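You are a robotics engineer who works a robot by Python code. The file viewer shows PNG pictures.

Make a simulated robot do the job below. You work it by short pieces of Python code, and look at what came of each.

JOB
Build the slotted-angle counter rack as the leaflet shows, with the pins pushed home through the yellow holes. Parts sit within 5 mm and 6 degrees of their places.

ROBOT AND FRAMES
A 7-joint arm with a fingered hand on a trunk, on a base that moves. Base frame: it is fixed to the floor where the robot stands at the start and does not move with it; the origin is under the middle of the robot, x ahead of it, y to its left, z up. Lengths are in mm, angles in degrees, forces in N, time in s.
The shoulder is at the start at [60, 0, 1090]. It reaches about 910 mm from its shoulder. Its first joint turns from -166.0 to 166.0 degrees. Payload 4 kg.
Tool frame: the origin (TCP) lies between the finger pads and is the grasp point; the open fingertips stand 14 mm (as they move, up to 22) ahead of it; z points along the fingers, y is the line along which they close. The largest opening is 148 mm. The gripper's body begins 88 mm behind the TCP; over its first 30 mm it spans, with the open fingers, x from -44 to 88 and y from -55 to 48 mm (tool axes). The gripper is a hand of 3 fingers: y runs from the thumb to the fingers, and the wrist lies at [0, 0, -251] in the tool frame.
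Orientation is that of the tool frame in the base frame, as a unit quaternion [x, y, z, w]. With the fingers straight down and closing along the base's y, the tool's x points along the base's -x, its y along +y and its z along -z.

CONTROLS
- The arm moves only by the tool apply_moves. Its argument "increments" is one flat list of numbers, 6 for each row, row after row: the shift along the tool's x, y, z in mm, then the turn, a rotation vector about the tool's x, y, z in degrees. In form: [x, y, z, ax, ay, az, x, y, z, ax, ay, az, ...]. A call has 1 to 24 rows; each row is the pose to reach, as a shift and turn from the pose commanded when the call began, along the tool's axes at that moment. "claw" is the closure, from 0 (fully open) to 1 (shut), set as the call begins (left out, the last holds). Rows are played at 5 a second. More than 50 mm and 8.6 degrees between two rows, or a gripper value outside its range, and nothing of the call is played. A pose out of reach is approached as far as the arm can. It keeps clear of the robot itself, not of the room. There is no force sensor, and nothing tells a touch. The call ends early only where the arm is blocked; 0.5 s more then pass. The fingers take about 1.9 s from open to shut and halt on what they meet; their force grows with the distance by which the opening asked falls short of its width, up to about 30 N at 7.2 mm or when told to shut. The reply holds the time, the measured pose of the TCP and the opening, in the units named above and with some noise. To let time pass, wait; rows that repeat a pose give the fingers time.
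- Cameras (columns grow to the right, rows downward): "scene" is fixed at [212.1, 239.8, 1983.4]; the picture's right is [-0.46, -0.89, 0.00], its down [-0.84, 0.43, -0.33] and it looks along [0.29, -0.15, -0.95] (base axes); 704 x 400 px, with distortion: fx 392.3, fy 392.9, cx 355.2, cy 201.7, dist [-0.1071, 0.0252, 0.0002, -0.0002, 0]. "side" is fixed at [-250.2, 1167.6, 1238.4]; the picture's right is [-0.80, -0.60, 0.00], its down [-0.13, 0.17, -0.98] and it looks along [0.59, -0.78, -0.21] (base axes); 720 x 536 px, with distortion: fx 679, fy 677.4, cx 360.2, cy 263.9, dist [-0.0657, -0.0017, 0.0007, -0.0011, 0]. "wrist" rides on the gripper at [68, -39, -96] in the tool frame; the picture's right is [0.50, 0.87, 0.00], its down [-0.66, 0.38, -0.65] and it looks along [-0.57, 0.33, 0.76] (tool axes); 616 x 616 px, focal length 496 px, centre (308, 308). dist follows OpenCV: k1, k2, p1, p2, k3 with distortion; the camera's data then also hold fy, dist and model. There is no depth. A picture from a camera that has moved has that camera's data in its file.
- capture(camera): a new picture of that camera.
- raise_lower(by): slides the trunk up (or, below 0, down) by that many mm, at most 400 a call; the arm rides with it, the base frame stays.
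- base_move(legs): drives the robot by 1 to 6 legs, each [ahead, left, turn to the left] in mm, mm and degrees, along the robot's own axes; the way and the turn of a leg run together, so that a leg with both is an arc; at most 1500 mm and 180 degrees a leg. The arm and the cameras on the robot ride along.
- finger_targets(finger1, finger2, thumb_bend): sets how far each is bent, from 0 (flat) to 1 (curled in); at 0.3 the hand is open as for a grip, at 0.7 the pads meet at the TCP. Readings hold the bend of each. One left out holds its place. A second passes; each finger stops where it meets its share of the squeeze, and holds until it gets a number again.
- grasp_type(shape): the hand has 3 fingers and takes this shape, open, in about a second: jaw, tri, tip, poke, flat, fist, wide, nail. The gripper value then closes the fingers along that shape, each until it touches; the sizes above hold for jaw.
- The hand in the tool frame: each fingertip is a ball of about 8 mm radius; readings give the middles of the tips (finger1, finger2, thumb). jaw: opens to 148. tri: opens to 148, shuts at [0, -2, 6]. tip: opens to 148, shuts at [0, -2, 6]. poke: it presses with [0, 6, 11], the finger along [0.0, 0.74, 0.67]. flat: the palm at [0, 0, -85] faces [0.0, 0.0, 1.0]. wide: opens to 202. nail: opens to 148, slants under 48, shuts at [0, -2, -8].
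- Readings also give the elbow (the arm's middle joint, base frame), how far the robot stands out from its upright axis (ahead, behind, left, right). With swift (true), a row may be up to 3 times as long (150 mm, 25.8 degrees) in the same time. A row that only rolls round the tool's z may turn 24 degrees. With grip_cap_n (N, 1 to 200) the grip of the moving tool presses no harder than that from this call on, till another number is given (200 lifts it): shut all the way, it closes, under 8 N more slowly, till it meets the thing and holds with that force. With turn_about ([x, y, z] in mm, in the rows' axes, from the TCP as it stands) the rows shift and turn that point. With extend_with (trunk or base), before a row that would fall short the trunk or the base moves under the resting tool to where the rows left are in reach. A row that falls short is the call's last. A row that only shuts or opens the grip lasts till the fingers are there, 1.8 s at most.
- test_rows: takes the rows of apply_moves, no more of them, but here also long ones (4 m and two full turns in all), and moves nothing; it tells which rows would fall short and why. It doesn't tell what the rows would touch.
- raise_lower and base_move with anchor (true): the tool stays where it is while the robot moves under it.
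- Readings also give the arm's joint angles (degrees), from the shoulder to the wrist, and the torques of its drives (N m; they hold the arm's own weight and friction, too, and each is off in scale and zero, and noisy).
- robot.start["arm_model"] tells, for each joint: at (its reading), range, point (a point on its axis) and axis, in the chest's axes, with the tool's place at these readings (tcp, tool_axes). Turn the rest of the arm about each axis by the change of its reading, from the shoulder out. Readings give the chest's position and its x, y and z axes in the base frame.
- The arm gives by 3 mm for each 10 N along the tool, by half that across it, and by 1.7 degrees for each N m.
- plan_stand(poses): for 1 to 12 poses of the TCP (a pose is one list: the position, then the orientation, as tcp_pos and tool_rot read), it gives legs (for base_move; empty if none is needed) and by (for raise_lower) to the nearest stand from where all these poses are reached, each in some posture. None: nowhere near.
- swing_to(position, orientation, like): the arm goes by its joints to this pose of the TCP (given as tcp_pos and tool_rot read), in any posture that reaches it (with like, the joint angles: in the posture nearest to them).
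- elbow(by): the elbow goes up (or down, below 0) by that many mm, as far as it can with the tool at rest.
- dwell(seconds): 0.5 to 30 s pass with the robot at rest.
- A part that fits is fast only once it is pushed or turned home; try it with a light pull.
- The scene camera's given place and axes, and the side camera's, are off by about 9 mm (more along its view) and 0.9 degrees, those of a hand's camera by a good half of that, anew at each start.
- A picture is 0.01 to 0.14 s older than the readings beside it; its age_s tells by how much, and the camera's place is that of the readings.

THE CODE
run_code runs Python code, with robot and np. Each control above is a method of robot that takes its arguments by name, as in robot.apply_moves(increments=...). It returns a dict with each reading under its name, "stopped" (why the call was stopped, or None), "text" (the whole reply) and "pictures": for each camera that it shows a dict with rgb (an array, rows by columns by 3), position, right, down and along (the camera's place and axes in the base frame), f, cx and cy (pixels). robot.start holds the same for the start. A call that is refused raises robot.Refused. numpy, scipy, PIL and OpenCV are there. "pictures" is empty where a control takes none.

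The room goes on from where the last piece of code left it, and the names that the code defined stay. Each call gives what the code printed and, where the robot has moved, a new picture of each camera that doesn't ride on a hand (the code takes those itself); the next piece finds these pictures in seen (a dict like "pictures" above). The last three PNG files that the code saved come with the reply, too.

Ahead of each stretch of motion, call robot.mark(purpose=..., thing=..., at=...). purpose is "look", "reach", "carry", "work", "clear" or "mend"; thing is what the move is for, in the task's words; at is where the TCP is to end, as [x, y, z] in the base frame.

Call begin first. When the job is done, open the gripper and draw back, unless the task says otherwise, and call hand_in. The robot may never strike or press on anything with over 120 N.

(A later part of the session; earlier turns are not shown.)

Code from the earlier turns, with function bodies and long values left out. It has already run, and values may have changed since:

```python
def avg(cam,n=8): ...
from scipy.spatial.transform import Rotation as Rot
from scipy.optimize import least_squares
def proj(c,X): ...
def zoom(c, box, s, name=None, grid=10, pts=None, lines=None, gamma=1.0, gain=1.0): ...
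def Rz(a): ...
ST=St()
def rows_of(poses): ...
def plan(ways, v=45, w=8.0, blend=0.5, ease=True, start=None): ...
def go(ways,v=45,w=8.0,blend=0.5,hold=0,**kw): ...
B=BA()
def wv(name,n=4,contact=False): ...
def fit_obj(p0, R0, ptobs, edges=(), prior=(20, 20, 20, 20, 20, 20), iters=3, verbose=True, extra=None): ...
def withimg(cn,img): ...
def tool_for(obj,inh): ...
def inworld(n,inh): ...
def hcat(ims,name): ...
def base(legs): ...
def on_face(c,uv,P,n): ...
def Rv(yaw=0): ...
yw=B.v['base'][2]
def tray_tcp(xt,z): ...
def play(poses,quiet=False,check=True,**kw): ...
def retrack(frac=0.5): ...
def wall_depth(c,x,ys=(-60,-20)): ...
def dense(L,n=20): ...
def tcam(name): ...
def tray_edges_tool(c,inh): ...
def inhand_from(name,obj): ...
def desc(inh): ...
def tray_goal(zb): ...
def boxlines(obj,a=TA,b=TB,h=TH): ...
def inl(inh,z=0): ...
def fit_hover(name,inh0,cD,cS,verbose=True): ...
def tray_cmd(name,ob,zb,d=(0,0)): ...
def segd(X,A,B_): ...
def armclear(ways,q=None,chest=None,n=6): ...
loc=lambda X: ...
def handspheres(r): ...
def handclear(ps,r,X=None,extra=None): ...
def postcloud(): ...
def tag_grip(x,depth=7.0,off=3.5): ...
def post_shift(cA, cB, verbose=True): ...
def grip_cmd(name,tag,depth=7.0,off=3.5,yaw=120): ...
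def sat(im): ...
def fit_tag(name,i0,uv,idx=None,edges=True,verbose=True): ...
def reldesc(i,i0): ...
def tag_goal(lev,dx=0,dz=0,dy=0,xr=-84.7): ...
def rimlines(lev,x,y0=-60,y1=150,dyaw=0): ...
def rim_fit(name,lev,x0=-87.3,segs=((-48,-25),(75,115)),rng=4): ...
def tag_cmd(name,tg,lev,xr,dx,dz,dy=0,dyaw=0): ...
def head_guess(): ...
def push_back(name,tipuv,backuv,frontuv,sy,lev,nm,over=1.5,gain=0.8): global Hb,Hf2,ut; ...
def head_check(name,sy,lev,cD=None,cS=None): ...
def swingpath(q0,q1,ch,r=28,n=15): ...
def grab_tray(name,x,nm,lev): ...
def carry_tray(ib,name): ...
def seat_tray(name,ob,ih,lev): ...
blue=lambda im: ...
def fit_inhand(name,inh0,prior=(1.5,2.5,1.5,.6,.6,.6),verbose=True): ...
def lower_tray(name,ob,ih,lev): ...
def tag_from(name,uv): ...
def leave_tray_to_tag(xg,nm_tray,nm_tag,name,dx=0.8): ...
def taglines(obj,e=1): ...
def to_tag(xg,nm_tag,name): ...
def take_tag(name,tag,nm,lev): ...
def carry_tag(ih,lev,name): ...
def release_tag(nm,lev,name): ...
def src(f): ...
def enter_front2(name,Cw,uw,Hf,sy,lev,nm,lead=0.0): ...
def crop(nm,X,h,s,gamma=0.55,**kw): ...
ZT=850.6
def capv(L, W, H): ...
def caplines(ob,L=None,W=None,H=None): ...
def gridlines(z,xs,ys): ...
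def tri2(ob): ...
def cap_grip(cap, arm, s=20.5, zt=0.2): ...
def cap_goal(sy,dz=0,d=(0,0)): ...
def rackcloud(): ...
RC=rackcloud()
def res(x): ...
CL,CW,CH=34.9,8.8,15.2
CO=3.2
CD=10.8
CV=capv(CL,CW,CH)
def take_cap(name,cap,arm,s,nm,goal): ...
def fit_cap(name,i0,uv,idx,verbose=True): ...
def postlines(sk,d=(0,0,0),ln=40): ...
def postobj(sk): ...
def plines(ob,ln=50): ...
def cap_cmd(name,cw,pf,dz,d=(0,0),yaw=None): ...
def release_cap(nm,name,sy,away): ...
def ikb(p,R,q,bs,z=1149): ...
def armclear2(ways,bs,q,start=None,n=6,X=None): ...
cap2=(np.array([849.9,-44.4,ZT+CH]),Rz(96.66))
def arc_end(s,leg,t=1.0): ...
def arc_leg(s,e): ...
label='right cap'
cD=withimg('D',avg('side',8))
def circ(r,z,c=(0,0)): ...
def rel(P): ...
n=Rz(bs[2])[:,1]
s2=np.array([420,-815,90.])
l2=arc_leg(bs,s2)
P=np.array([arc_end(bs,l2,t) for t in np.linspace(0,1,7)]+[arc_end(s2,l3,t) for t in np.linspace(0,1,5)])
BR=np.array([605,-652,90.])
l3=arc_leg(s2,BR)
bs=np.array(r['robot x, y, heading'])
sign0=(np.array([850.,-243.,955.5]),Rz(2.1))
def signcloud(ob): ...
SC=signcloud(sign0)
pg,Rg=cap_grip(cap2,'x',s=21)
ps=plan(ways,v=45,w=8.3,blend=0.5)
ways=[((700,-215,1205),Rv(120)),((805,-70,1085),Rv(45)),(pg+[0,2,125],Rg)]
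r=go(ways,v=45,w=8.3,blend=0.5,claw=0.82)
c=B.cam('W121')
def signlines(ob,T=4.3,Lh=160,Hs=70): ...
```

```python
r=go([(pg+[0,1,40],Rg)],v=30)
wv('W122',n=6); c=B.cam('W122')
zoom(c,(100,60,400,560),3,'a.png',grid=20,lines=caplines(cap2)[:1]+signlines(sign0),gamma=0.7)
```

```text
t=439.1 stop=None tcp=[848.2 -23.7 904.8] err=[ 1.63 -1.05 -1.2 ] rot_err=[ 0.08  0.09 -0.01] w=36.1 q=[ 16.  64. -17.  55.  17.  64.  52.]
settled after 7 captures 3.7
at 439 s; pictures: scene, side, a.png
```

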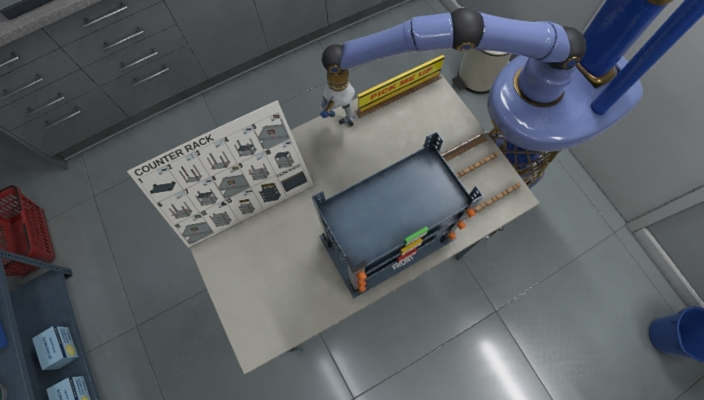

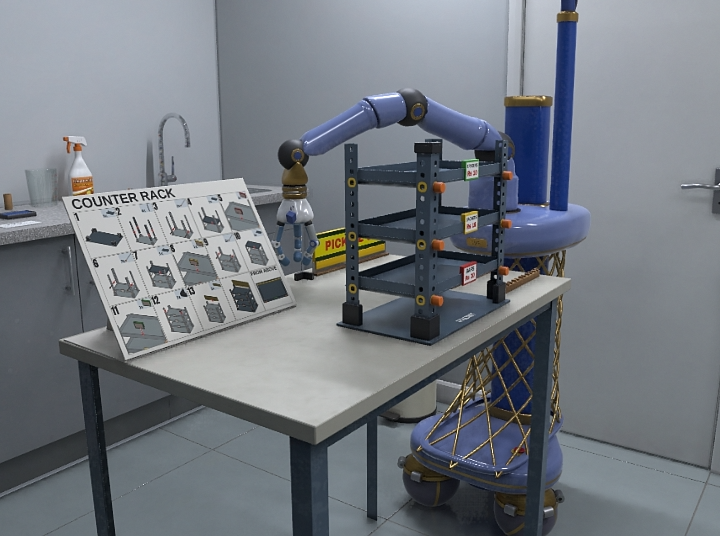

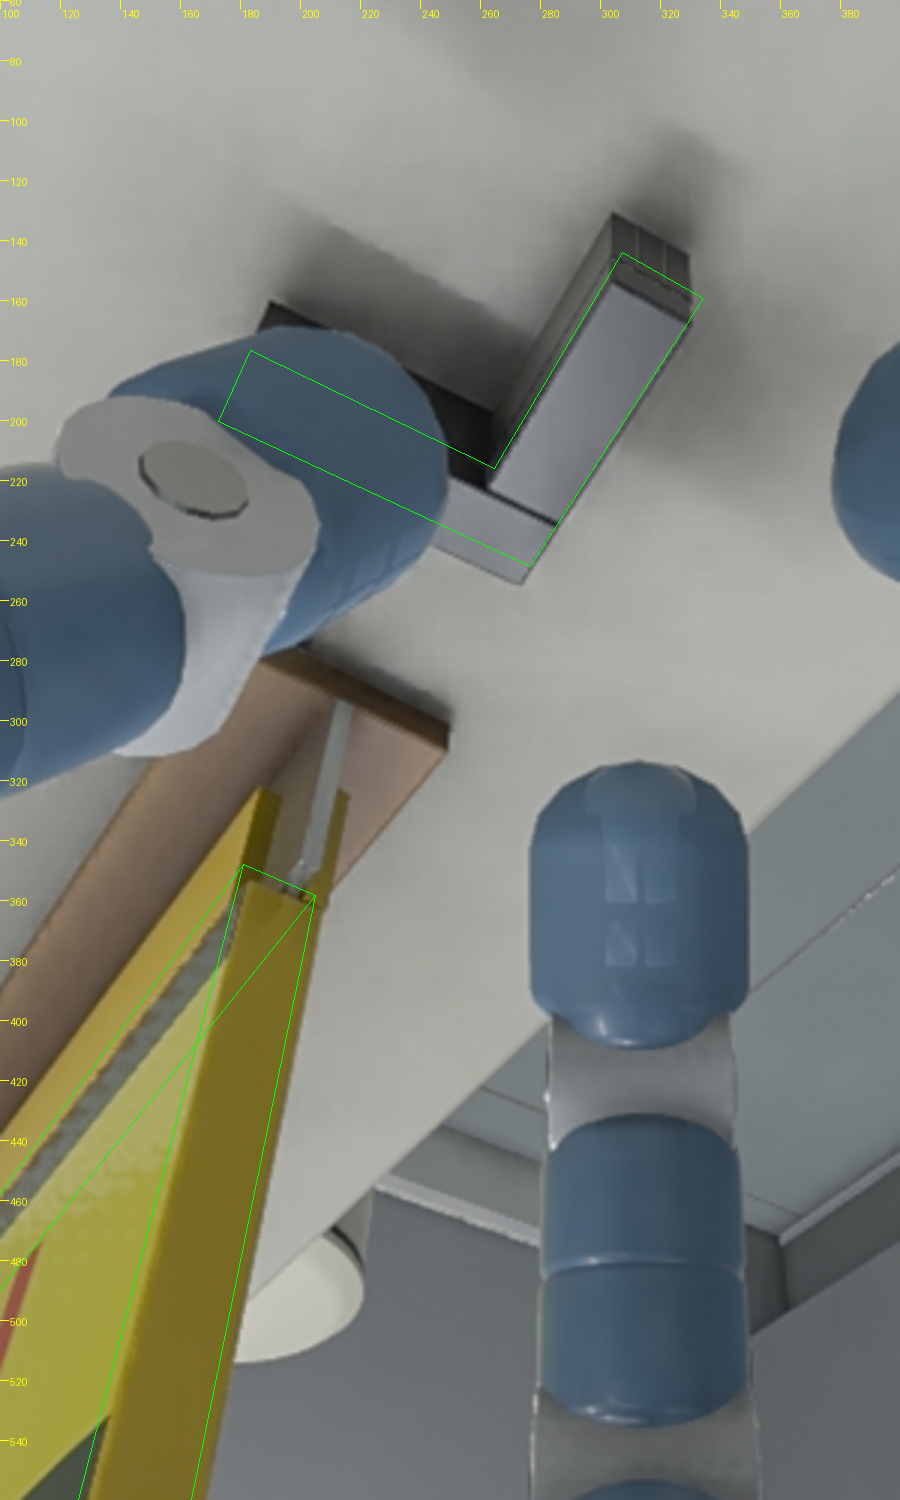

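```python
c=B.cam('W122'); c1=B.cam('W121')
uv=np.array([(273.6,254.6),(330.4,166.5),(304.4,152.5),(261.8,222),(329.7,145),(304,130.2),(189.7,159.8),(264,197)]); idx=[0,1,2,3,7,8,10,9]
def res(x):
    Vw=np.r_[x[:2],x[3]]+capv(CL,CW,x[4])@Rz(x[2]).T
    return np.r_[(proj(c,Vw[idx])-uv).ravel(),(x[3]-x[4]-ZT)/1.5]
r_=least_squares(res,[850,-45,96,866,15]); print(r_.x,r_.fun.round(1))
x=r_.x; capf=(np.r_[x[:2],x[3]],Rz(x[2]))
hcat([zoom(c,(170,110,345,270),5,None,grid=10,lines=caplines(capf,CL,CW,x[4]),gamma=0.6),zoom(c,(165,280,235,380),10,None,grid=5,gamma=0.7)],'a.png')
```

```text
[850.08 -46.71  96.11 866.09  15.42] [-0.3 -0.1  0.6  0.4 -0.2 -0.7 -0.4  0.2 -0.8 -0.4  0.2  0.1  0.4 -0.1  0.4  0.6  0. ]
at 439 s; pictures: a.png
```

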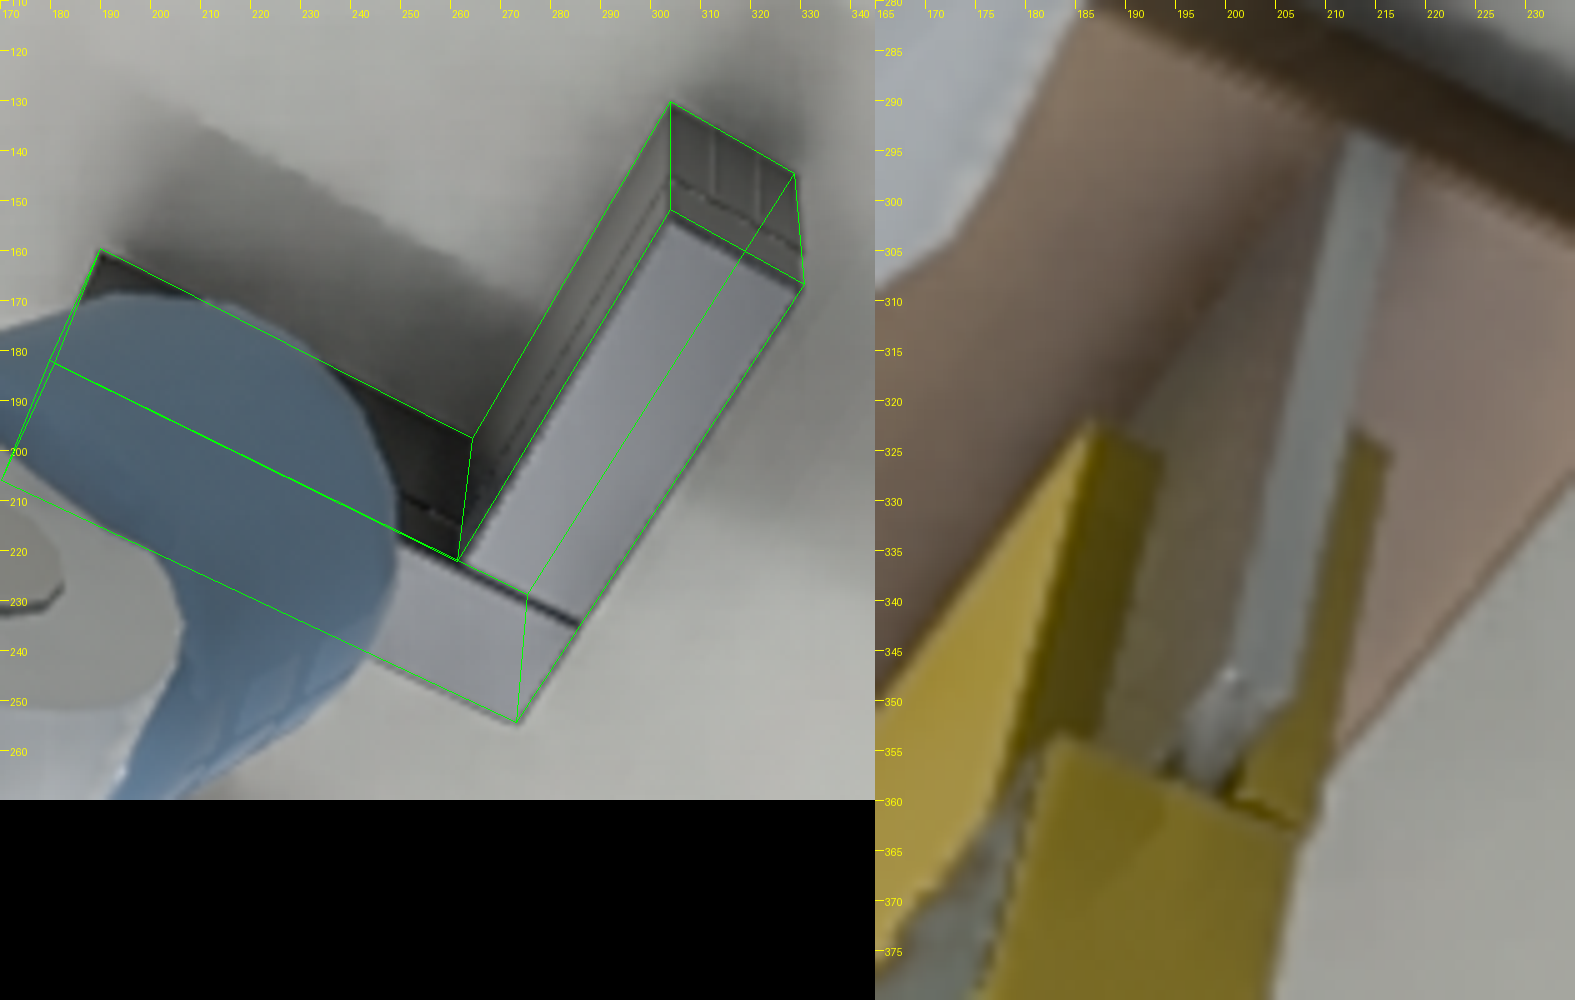

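```python
cap2=(np.array([850.1,-46.7,866.2]),Rz(96.1))
tp=cap_grip(cap2,'x',s=21.5,zt=0.5); print(handclear([tp],26,X=SC))
ig=take_cap('W122',cap2,'x',21.5,label,cap_goal(-1))
```

```text
[(10, 15)]
[846.11 -24.88 867.3 ]
t=440.2 stop=None tcp=[848.  -26.3 866.8] err=[ 1.89 -1.42 -0.5 ] rot_err=[-0.05  0.12  0.22] w=36.1 q=[ 16.  66. -17.  56.  18.  60.  52.]
t=441.7 stop=None tcp=[846.4 -24.8 866.2] err=[ 0.29  0.08 -1.1 ] rot_err=[-0.05  0.12  0.22] w=10.6 q=[ 16.  66. -17.  56.  18.  60.  52.]
[[11.4, 6.9, 6.1], [-8.2, 5.3, 7.1], [0.7, -16.9, 5.6]]
t=442.9 stop=None tcp=[846.3 -25.5 896.4] err=[ 0.19 -0.62 -0.9 ] rot_err=[0.04 0.04 0.22] w=10.8 q=[ 16.  64. -17.  56.  18.  62.  52.]
[[5.1, 6.8, 3.2], [-4.9, 4.5, 3.9], [0.0, -13.1, 4.5]]
settled after 3 captures 3.5
[[274. 335.]
 [346. 238.]
 [312. 220.]
 [258. 300.]
 [156. 257.]
 [144. 283.]
 [276. 298.]
 [342. 203.]
 [311. 187.]
 [262. 264.]
 [169. 222.]
 [158. 247.]]
at 443 s; pictures: scene, side, a.png
```

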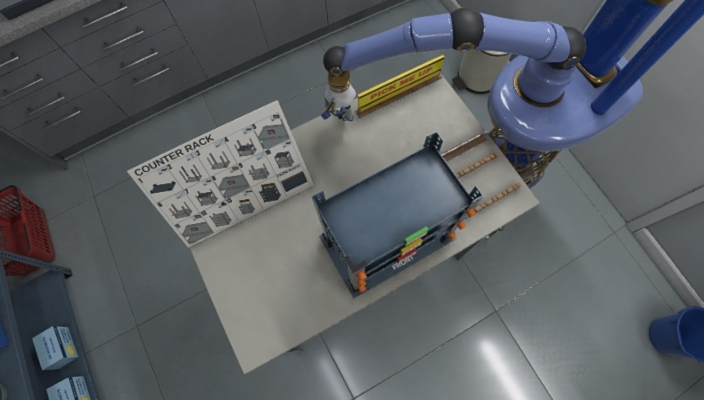

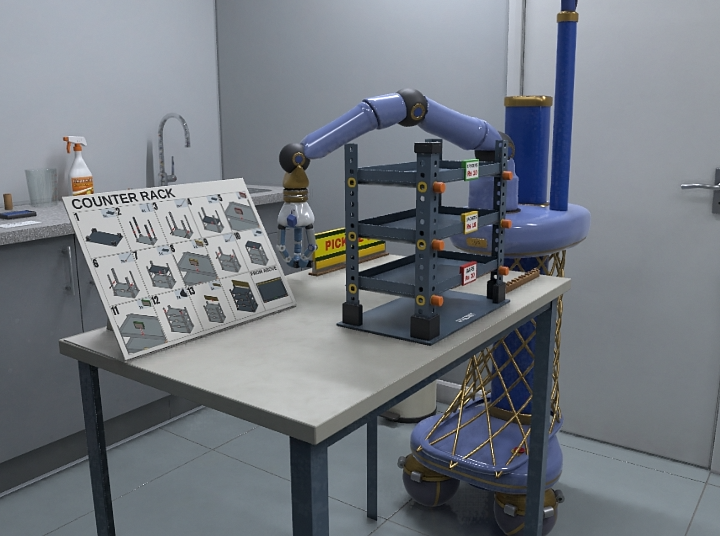

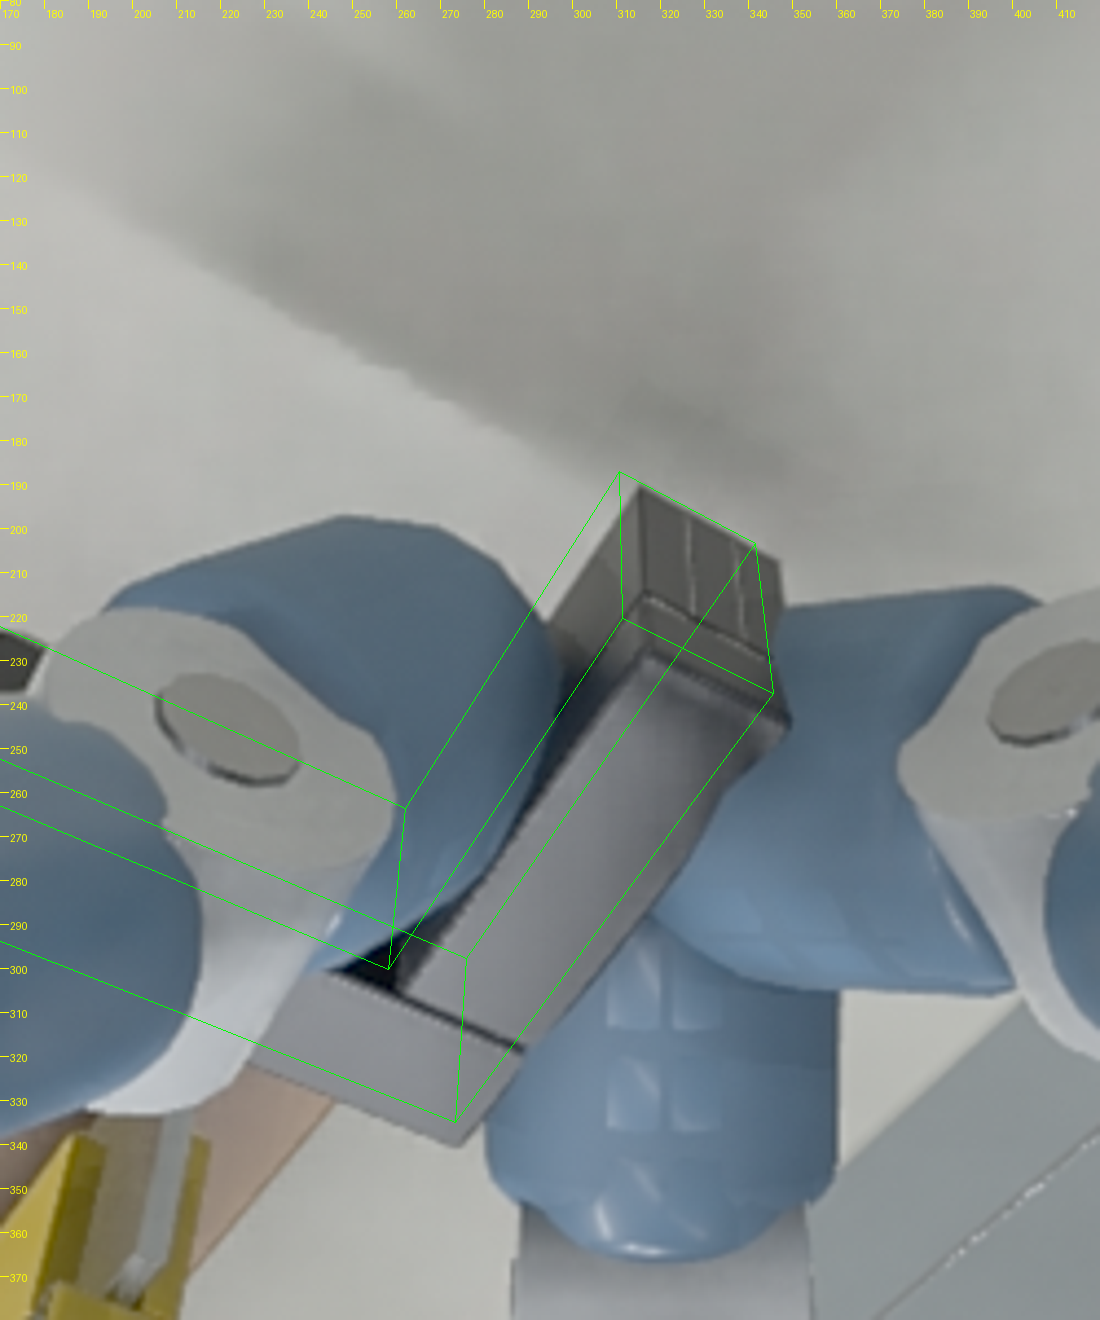

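```python
uv=[(273.8,341),(350.2,244.7),(315.8,226.3),(258.3,305),(347,207),(315.2,189.8)]; idx=[0,1,2,3,7,8]
ih=fit_cap('W122l',ig,uv,idx); print(ih[0]-ig[0],Rot.from_matrix(ih[1]@ig[1].T).as_rotvec(degrees=True))
ph,Rh=tool_for(cap_goal(-1,CD+11),ih); p0,R0=ST.p.copy(),ST.R.copy(); print(ph)
short=[(p0+[-3,4,110],R0),((750,-120,1140),Rv(-15)),((630,-200,1245),Rv(-40)),((470,-190,1255),Rv(-70)),(ph+[0,-3,25],Rh),(ph,Rh)]
long_=[(p0+[-3,4,110],R0),((760,-120,1130),Rv(70)),((640,-200,1245),Rv(150)),((480,-190,1255),Rv(225)),(ph+[0,-3,25],Rh),(ph,Rh)]
for w_ in(short,long_):
    ps=plan(w_,v=45,w=8.3,blend=0.5); idx_=sorted(set(np.round(np.linspace(0,len(ps)-1,24)).astype(int)))
    print(len(ps),robot.test_rows(increments=rows_of([ps[i] for i in idx_]))['text'])
    armclear2(w_,bs,np.array(ST.last['joint angles']))
print([ (j['range']) for j in robot.start['arm_model']['joints']] if 'joints' in robot.start['arm_model'] else robot.start['arm_model'])
print(ST.last["joints allow a turn about the tool's z of"])
zoom(tcam('W122l'),(130,170,370,390),5,'a.png',grid=10,lines=caplines(ih),gamma=0.55)
```

```text
pts 6 mean [-0. -0.] max 0.52
sd [0.26 0.18 0.43 0.52 0.44 0.3 ]
[ 1.3  -0.49 -3.35] [-0.08  1.59  0.89]
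[ 363.91 -126.65 1219.49]
19 every row is in reach
fingertips at the last pose, as now bent (base frame): [[371.0, -133.0, 1215.0], [361.0, -133.0, 1215.0], [365.0, -115.0, 1214.0]]
[ 843.  -21. 1007.] q [ 17.  56. -14.  50.  12.  75.  56.] ik 0.0 upper/fore [255. 238.]
[ 750. -120. 1140.] q [  4.  25. -20.  81.   9.  75.  81.] ik 0.0 upper/fore [294. 261.]
[ 630. -200. 1245.] q [-21.   6. -28.  89.   3.  86. 123.] ik 0.0 upper/fore [406. 292.]
[ 470. -190. 1255.] q [-74.  29. -84.  80.  29.  96. 154.] ik 0.0 upper/fore [441. 314.]
[ 364. -130. 1244.] q [-59.  54. -95.  54.  63. 114. 172.] ik 3.4 upper/fore [334. 270.]
[ 364. -127. 1219.] q [-61.  54. -92.  59.  61. 109. 172.] ik 3.0 upper/fore [335. 254.]
36 would fall short: row 17, 18, 19, 20, 21, 22, 23, 24 (row 17: joint 6, 7 at its end (1 is at the shoulder); short by 4.0 mm and 44.0 degrees; another posture of the arm reaches the last pose; with extend_with the robot looks for a place from which the rows are in reach)
fingertips at the last pose, as now bent (base frame): [[371.0, -133.0, 1215.0], [361.0, -133.0, 1215.0], [365.0, -115.0, 1214.0]]
[ 843.  -21. 1007.] q [ 17.  56. -14.  50.  12.  75.  56.] ik 0.0 upper/fore [255. 238.]
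[ 760. -120. 1130.] q [18. 25. -1. 81.  1. 73.  1.] ik 0.0 upper/fore [297. 264.]
[ 640. -200. 1245.] q [ 17.   5.  13.  89.  -1.  86. -64.] ik 0.0 upper/fore [416. 294.]
[ 480. -190. 1255.] q [   9.   12.   32.   81.   -6.   89. -113.] ik 0.0 upper/fore [443. 315.]
[ 364. -130. 1244.] q [  -0.   38.   56.   54.  -30.  100. -139.] ik 0.0 upper/fore [327. 285.]
[ 364. -127. 1219.] q [   4.   40.   61.   59.  -33.   96. -137.] ik 0.0 upper/fore [320. 266.]
{'at': [16.21, -15.63, -28.1, 111.36, -7.35, 82.56, -132.47], 'range': [[-164.0, 164.0], [-84.0, 118.0], [-147.0, 147.0], [2.0, 147.0], [-164.0, 164.0], [-115.0, 115.0], [-172.0, 172.0]], 'point': [[60.0, 0.0, -161.7], [60.0, 0.0, 0.2], [33.9, 7.6, 97.4], [-2.0, 0.1, 333.0], [74.0, -75.8, 355.5], [234.8, -223.0, 327.0], [234.8, -223.0, 257.0]], 'axis': [[0.0, 0.0, -1.0], [0.2792, 0.9602, 0.0], [-0.2587, 0.0752, 0.963], [0.6819, 0.7204, 0.1269], [0.7314, -0.6695, -0.1295], [0.6752, 0.7376, 0.0001], [0.0, 0.0001, -1.0]], 'slides': [False, False, False, False, False, False, False], 'tcp': [234.8, -223.0, 76.4], 'tool_axes': [[-1.0, -0.0001, 0.0], [-0.0001, 1.0, 0.0001], [0.0, 0.0001, -1.0]]}
[130.0, -250.0]
at 443 s; pictures: scene, side, a.png
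```

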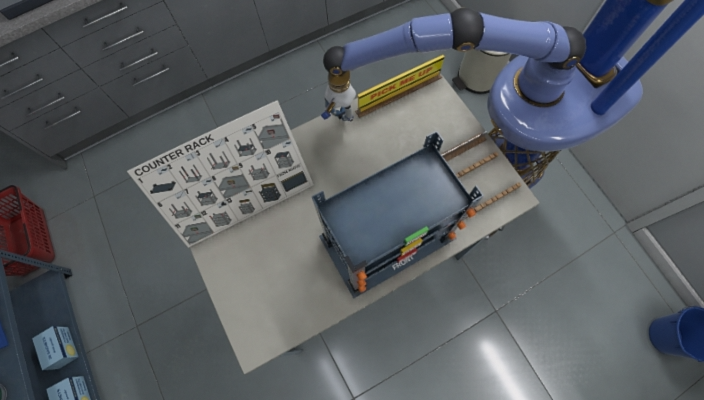

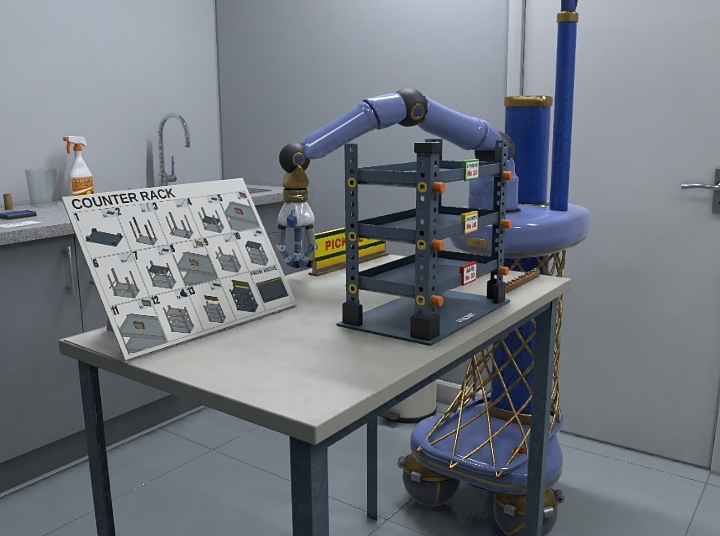

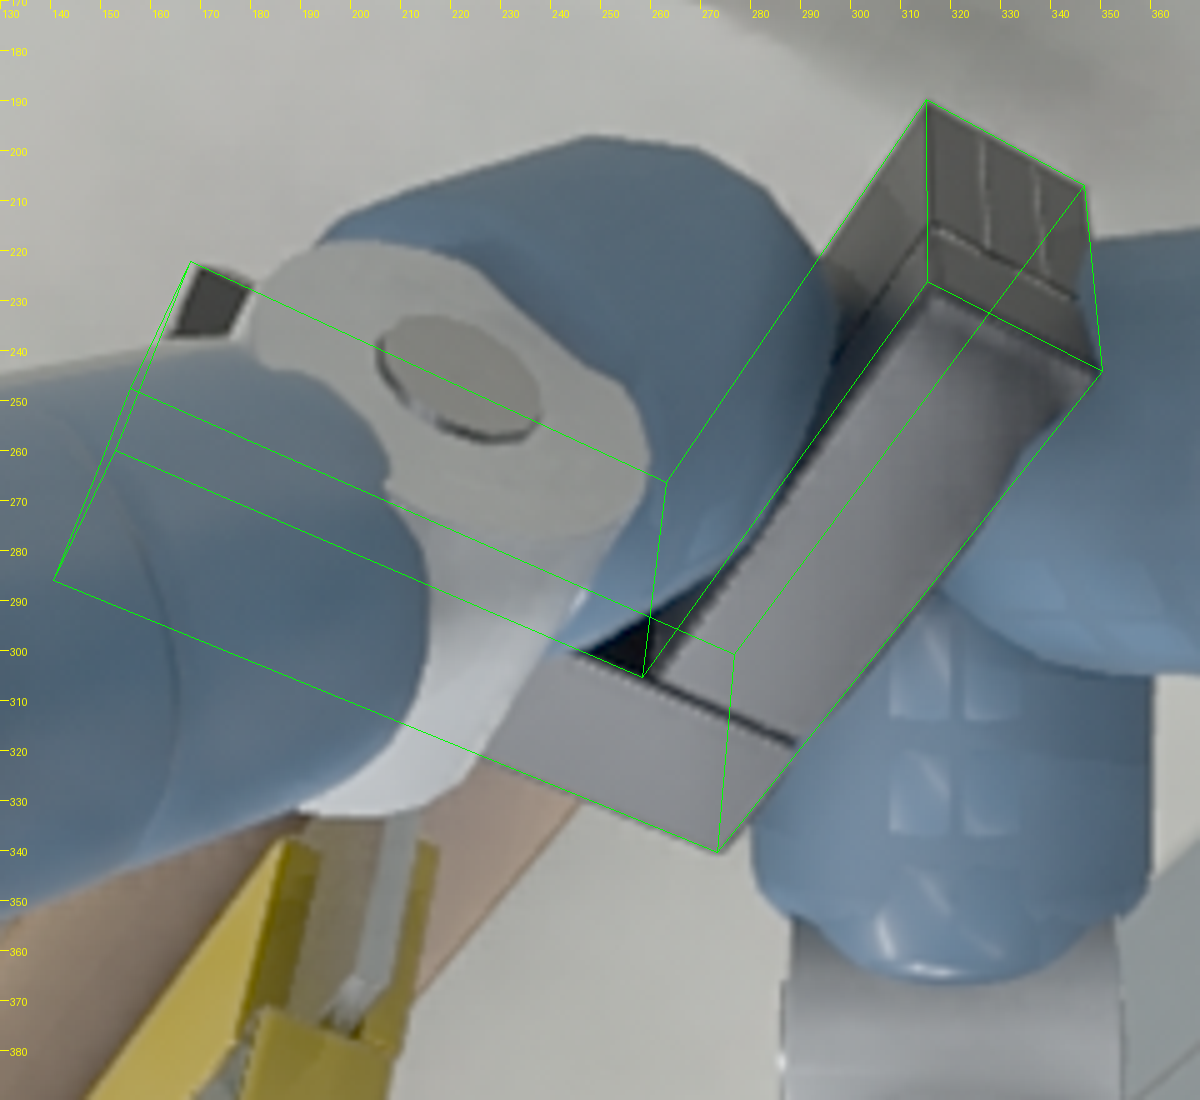

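```python
ways=[(p0+[-3,4,110],R0),((750,-120,1140),Rv(-18)),((630,-205,1232),Rv(-48)),((470,-200,1240),Rv(-76)),(ph+[2,-8,16],Rh),(ph,Rh)]
ps=plan(ways,v=40,w=6.5,blend=0.45); capS=np.c_[ih[0]+CV[6:]@ih[1].T,np.zeros(6)]
hc=handclear(ps,14,X=np.r_[RC,SC],extra=capS); print(len(ps),hc); assert min(h[0] for h in hc)>8
tr=robot.test_rows(increments=rows_of(plan([(ph,Rh)],v=200,w=30,start=(p0,R0))[:0]+[ps[i] for i in np.round(np.linspace(0,len(ps)-1,20)).astype(int)]+[(ph-[0,0,z],Rh) for z in(8,16,26)]))['text']; print(tr); assert 'every row is in reach' in tr
r=play(ps); print(r['fingertips'],r['elbow'])
wv('W123',n=6); cD=withimg('D',avg('side',10))
cw=inworld('W123',ih)
zoom(B.cam('W123'),(130,40,400,370),4,'a.png',grid=10,lines=caplines(cw)+plines(postobj((-1,-1))),gamma=0.6)
zoom(cD,(480,115,525,160),20,'b.png',grid=5,lines=caplines(cw)+postlines((-1,-1),ln=20),gamma=0.6)
```

```text
21 [(21, 8), (31, 6), (49, 21), (66, 5), (89, 5), (120, 0), (151, 0), (157, 13), (142, 13), (121, 13), (107, 13), (101, 13), (92, 26), (73, 25), (64, 25), (61, 25), (70, 10), (55, 26), (30, 26), (20, 10), (9, 0)]
every row is in reach
fingertips at the last pose, as now bent (base frame): [[371.0, -133.0, 1189.0], [361.0, -133.0, 1189.0], [365.0, -115.0, 1188.0]]
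t=448.5 stop=None tcp=[ 366.1 -126.3 1219.1] err=[ 2.19  0.35 -0.39] rot_err=[ 0.06  0.13 -0.06] w=10.7 q=[-60.  58. -98.  59.  66. 112. 172.]
[[4.0, 4.7, 2.8], [-4.9, 4.5, 3.9], [0.0, -13.1, 4.5]] [376.3, -422.7, 1333.9]
settled after 7 captures 1.7
at 448 s; pictures: scene, side, a.png, b.png
```

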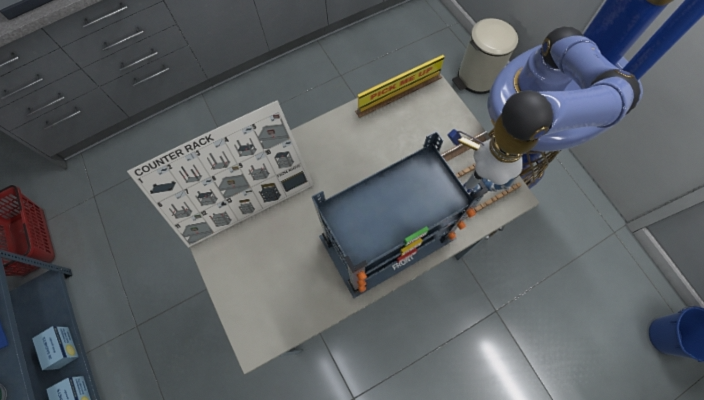

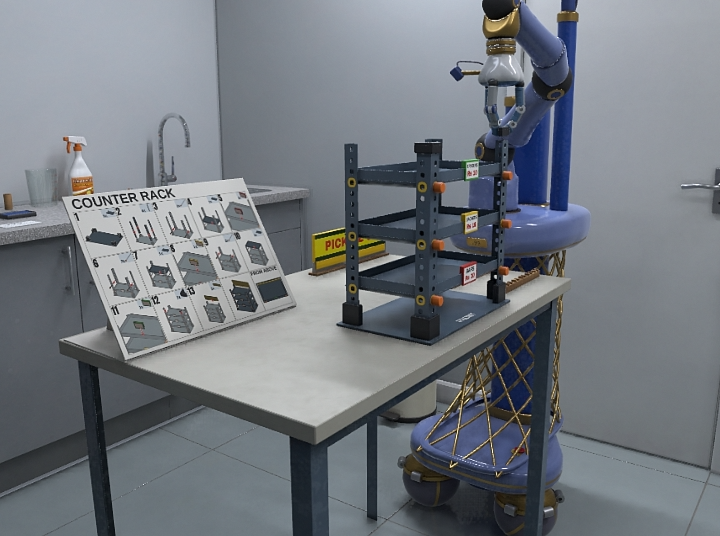

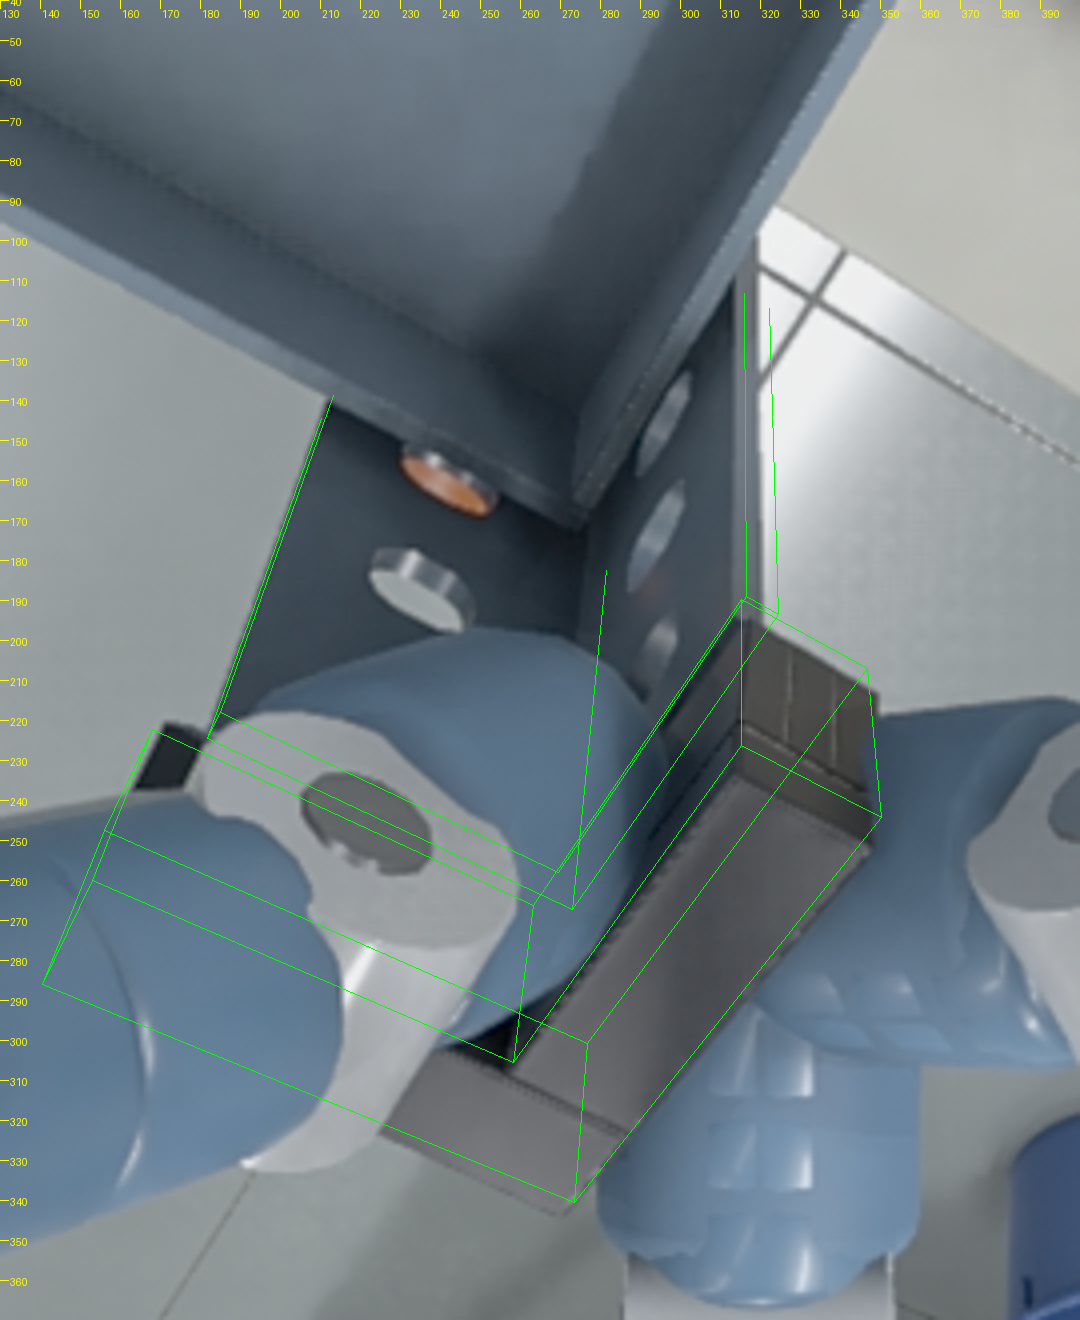

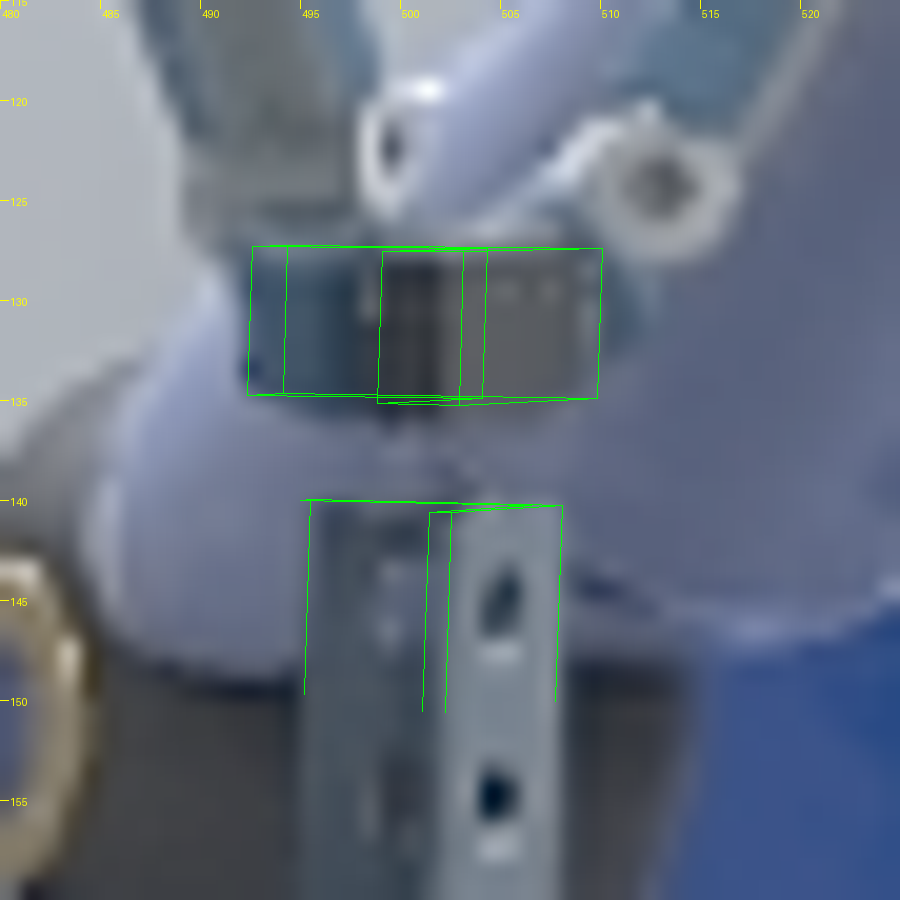

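```python
c=B.cam('W123')
hcat([zoom(c,(290,160,365,265),9,None,grid=5,gamma=0.6),zoom(c,(215,280,300,355),9,None,grid=5,gamma=0.6),zoom(c,(155,195,205,250),9,None,grid=5,gamma=0.6)],'a.png')
zoom(c,(190,90,340,230),8,'b.png',grid=5,gamma=0.55)
```

```text
at 448 s; pictures: a.png, b.png
```

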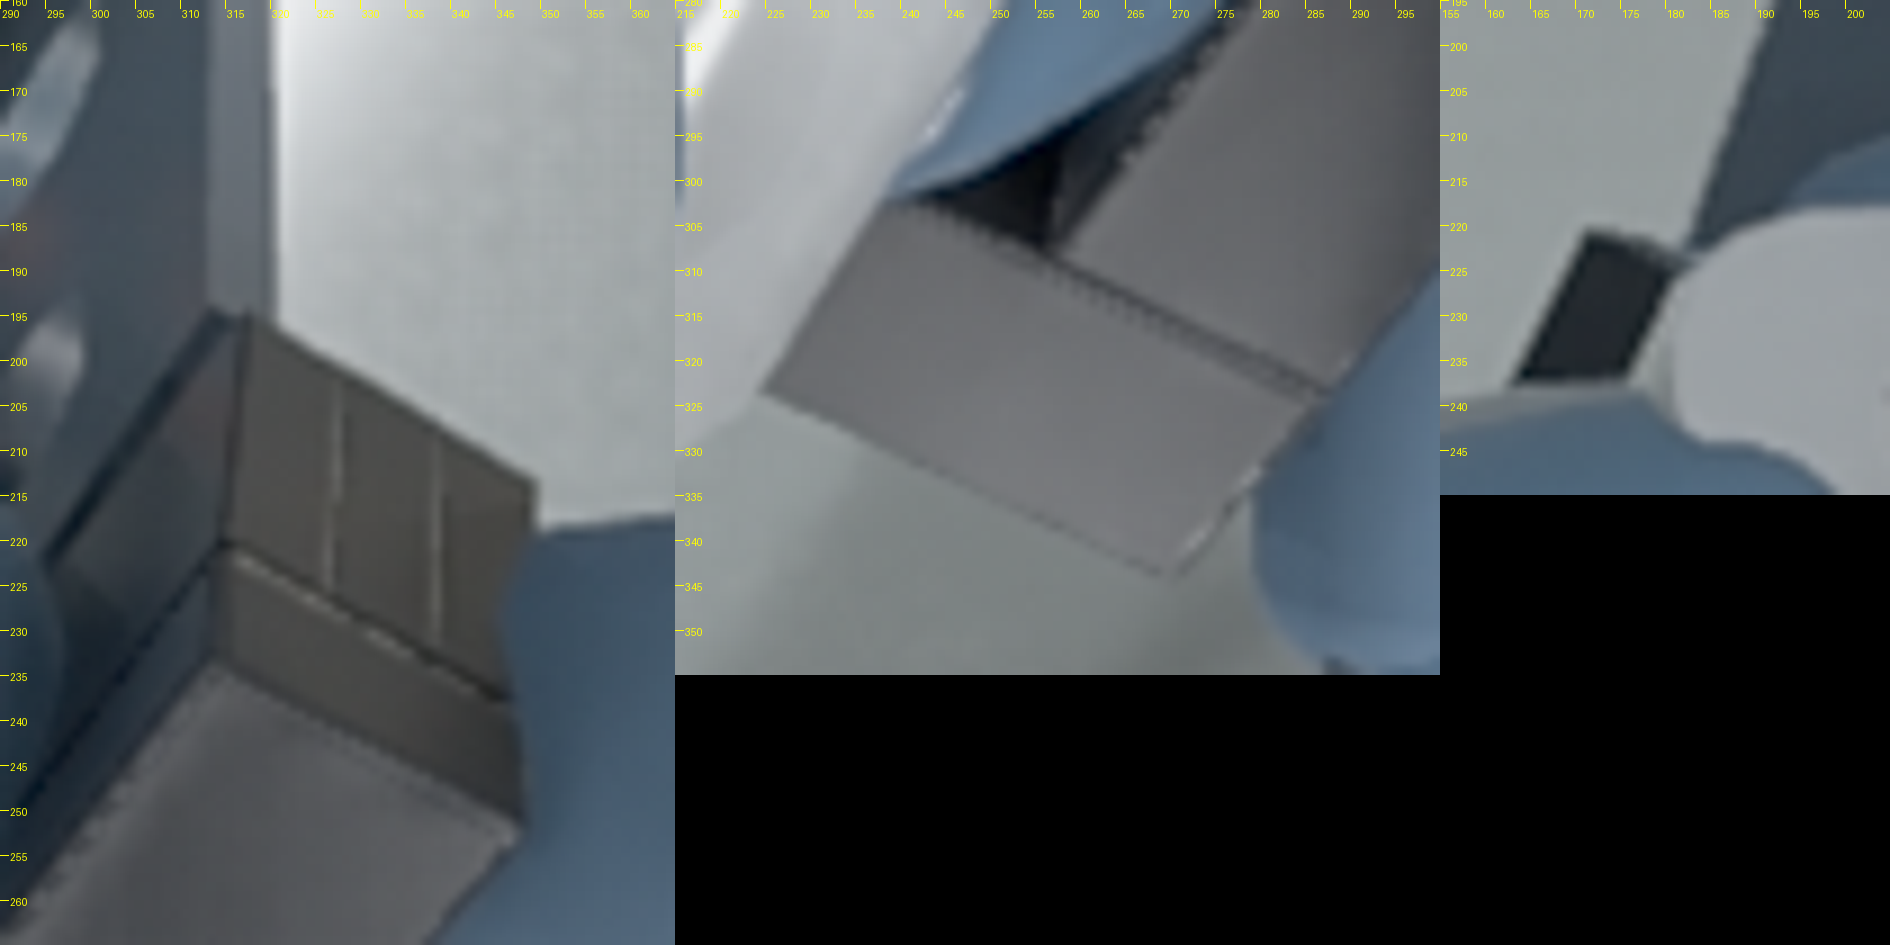

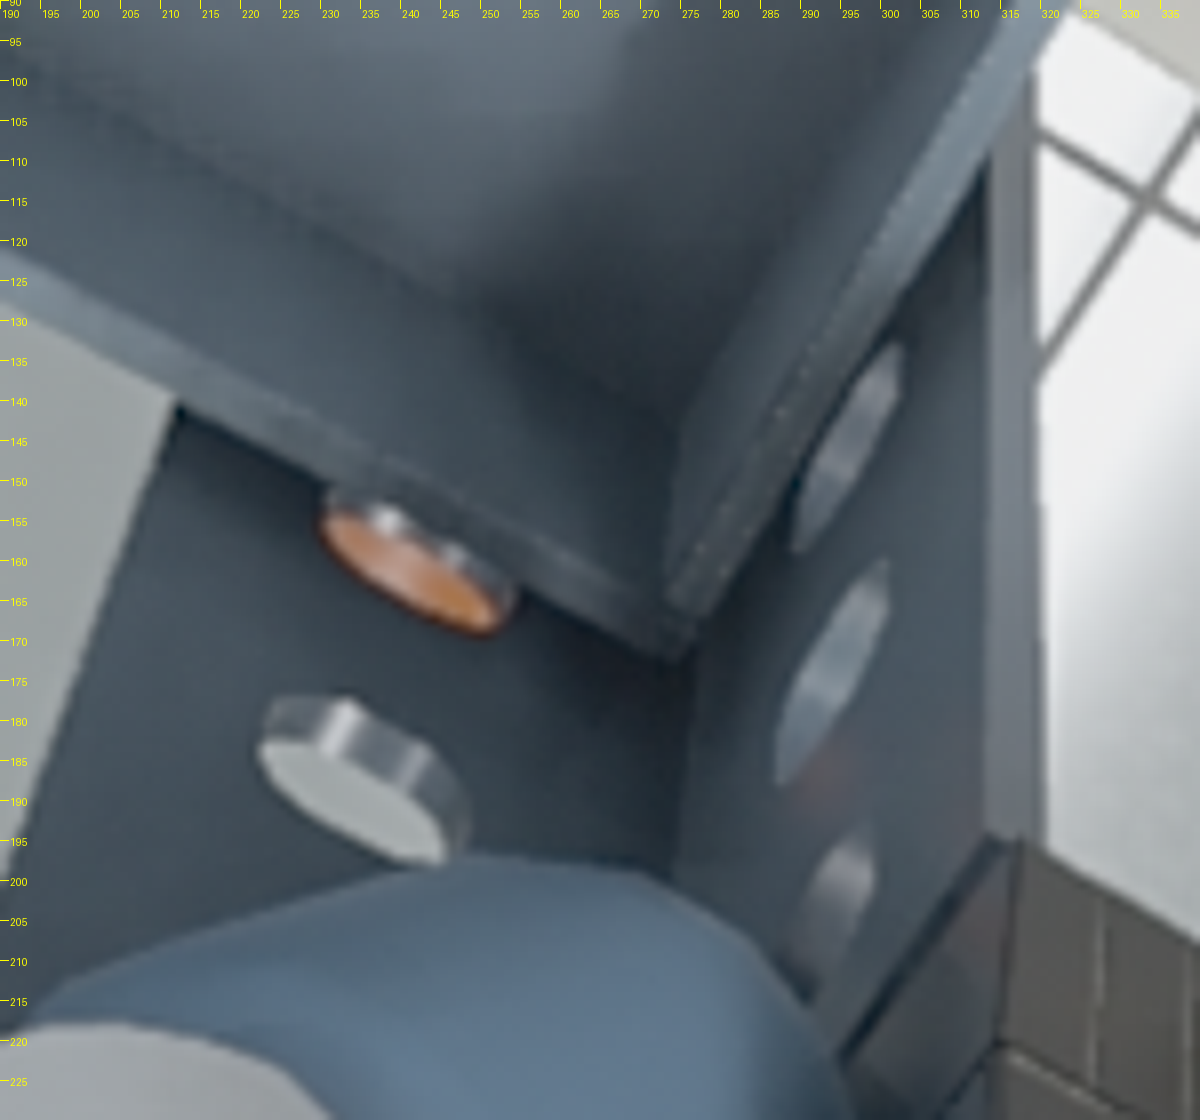

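```python
uv=[(270.2,344.8),(348.8,251.8),(313.6,232.3),(256.5,308.5),(349.8,213.3),(317.3,194.3),(171,220.2)]; idx=[0,1,2,3,7,8,10]
ih2=fit_cap('W123',ih,uv,idx); print(ih2[0]-ih[0],Rot.from_matrix(ih2[1]@ih[1].T).as_rotvec(degrees=True))
cw=inworld('W123',ih2)
po=postobj((-1,-1)); po=(po[0]+[-0.5,1,0],po[1])
E=[(c,[28.2,0,-2],[28.2,0,-55],14,2.5,0.5,{}),(c,[28.2,2.4,-2],[28.2,2.4,-45],10,2.0,0.7,{'ming':1.0}),(c,[0,28.2,-4],[0,28.2,-45],10,2.5,0.5,{'ming':1.0})]
pf=fit_obj(po[0],po[1],[(c,[[28.2,2.4,0],[2.4,15.7,-30.1],[15.7,2.4,-30.1],[15.7,2.4,-50.1]],[(313.4,194),(235.7,187.8),(294,174.2),(296,146)],0.7)],E,prior=(3,3,0.5,.3,.3,.7)); print(pf[0]-postobj((-1,-1))[0],Rot.from_matrix(pf[1]@po[1].T).as_rotvec(degrees=True))
print('cap rel. post',Rz(yw).T@(cw[0]-(pf[0]+pf[1]@[-CO,-CO,CH-CD])),Rot.from_matrix(cw[1]@pf[1].T).as_rotvec(degrees=True))
zoom(c,(130,100,370,360),4.5,'a.png',grid=10,lines=caplines(cw)+plines(pf),gamma=0.6)
zoom(cD,(480,115,525,160),20,'b.png',grid=5,lines=caplines(cw)+plines(pf,ln=20),gamma=0.6)
```

```text
pts 7 mean [-0.01 -0.01] max 0.84
sd [0.24 0.15 0.4  0.42 0.4  0.27]
[-0.33 -0.62 -1.31] [-3.31  1.97  0.57]
pts 4 mean [0.1  0.22] max 1.89
edge 13 mean 0.13 max 0.44
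edge 10 mean -0.15 max 0.31
edge 10 mean -0.07 max 0.26
sd [0.3  0.08 0.48 0.15 0.24 0.36]
[-1.66 -0.29 -0.34] [ 0.11 -0.37  0.82]
cap rel. post [ 2.45  1.05 23.31] [-3.29 -1.71 -1.34]
at 448 s; pictures: a.png, b.png
```

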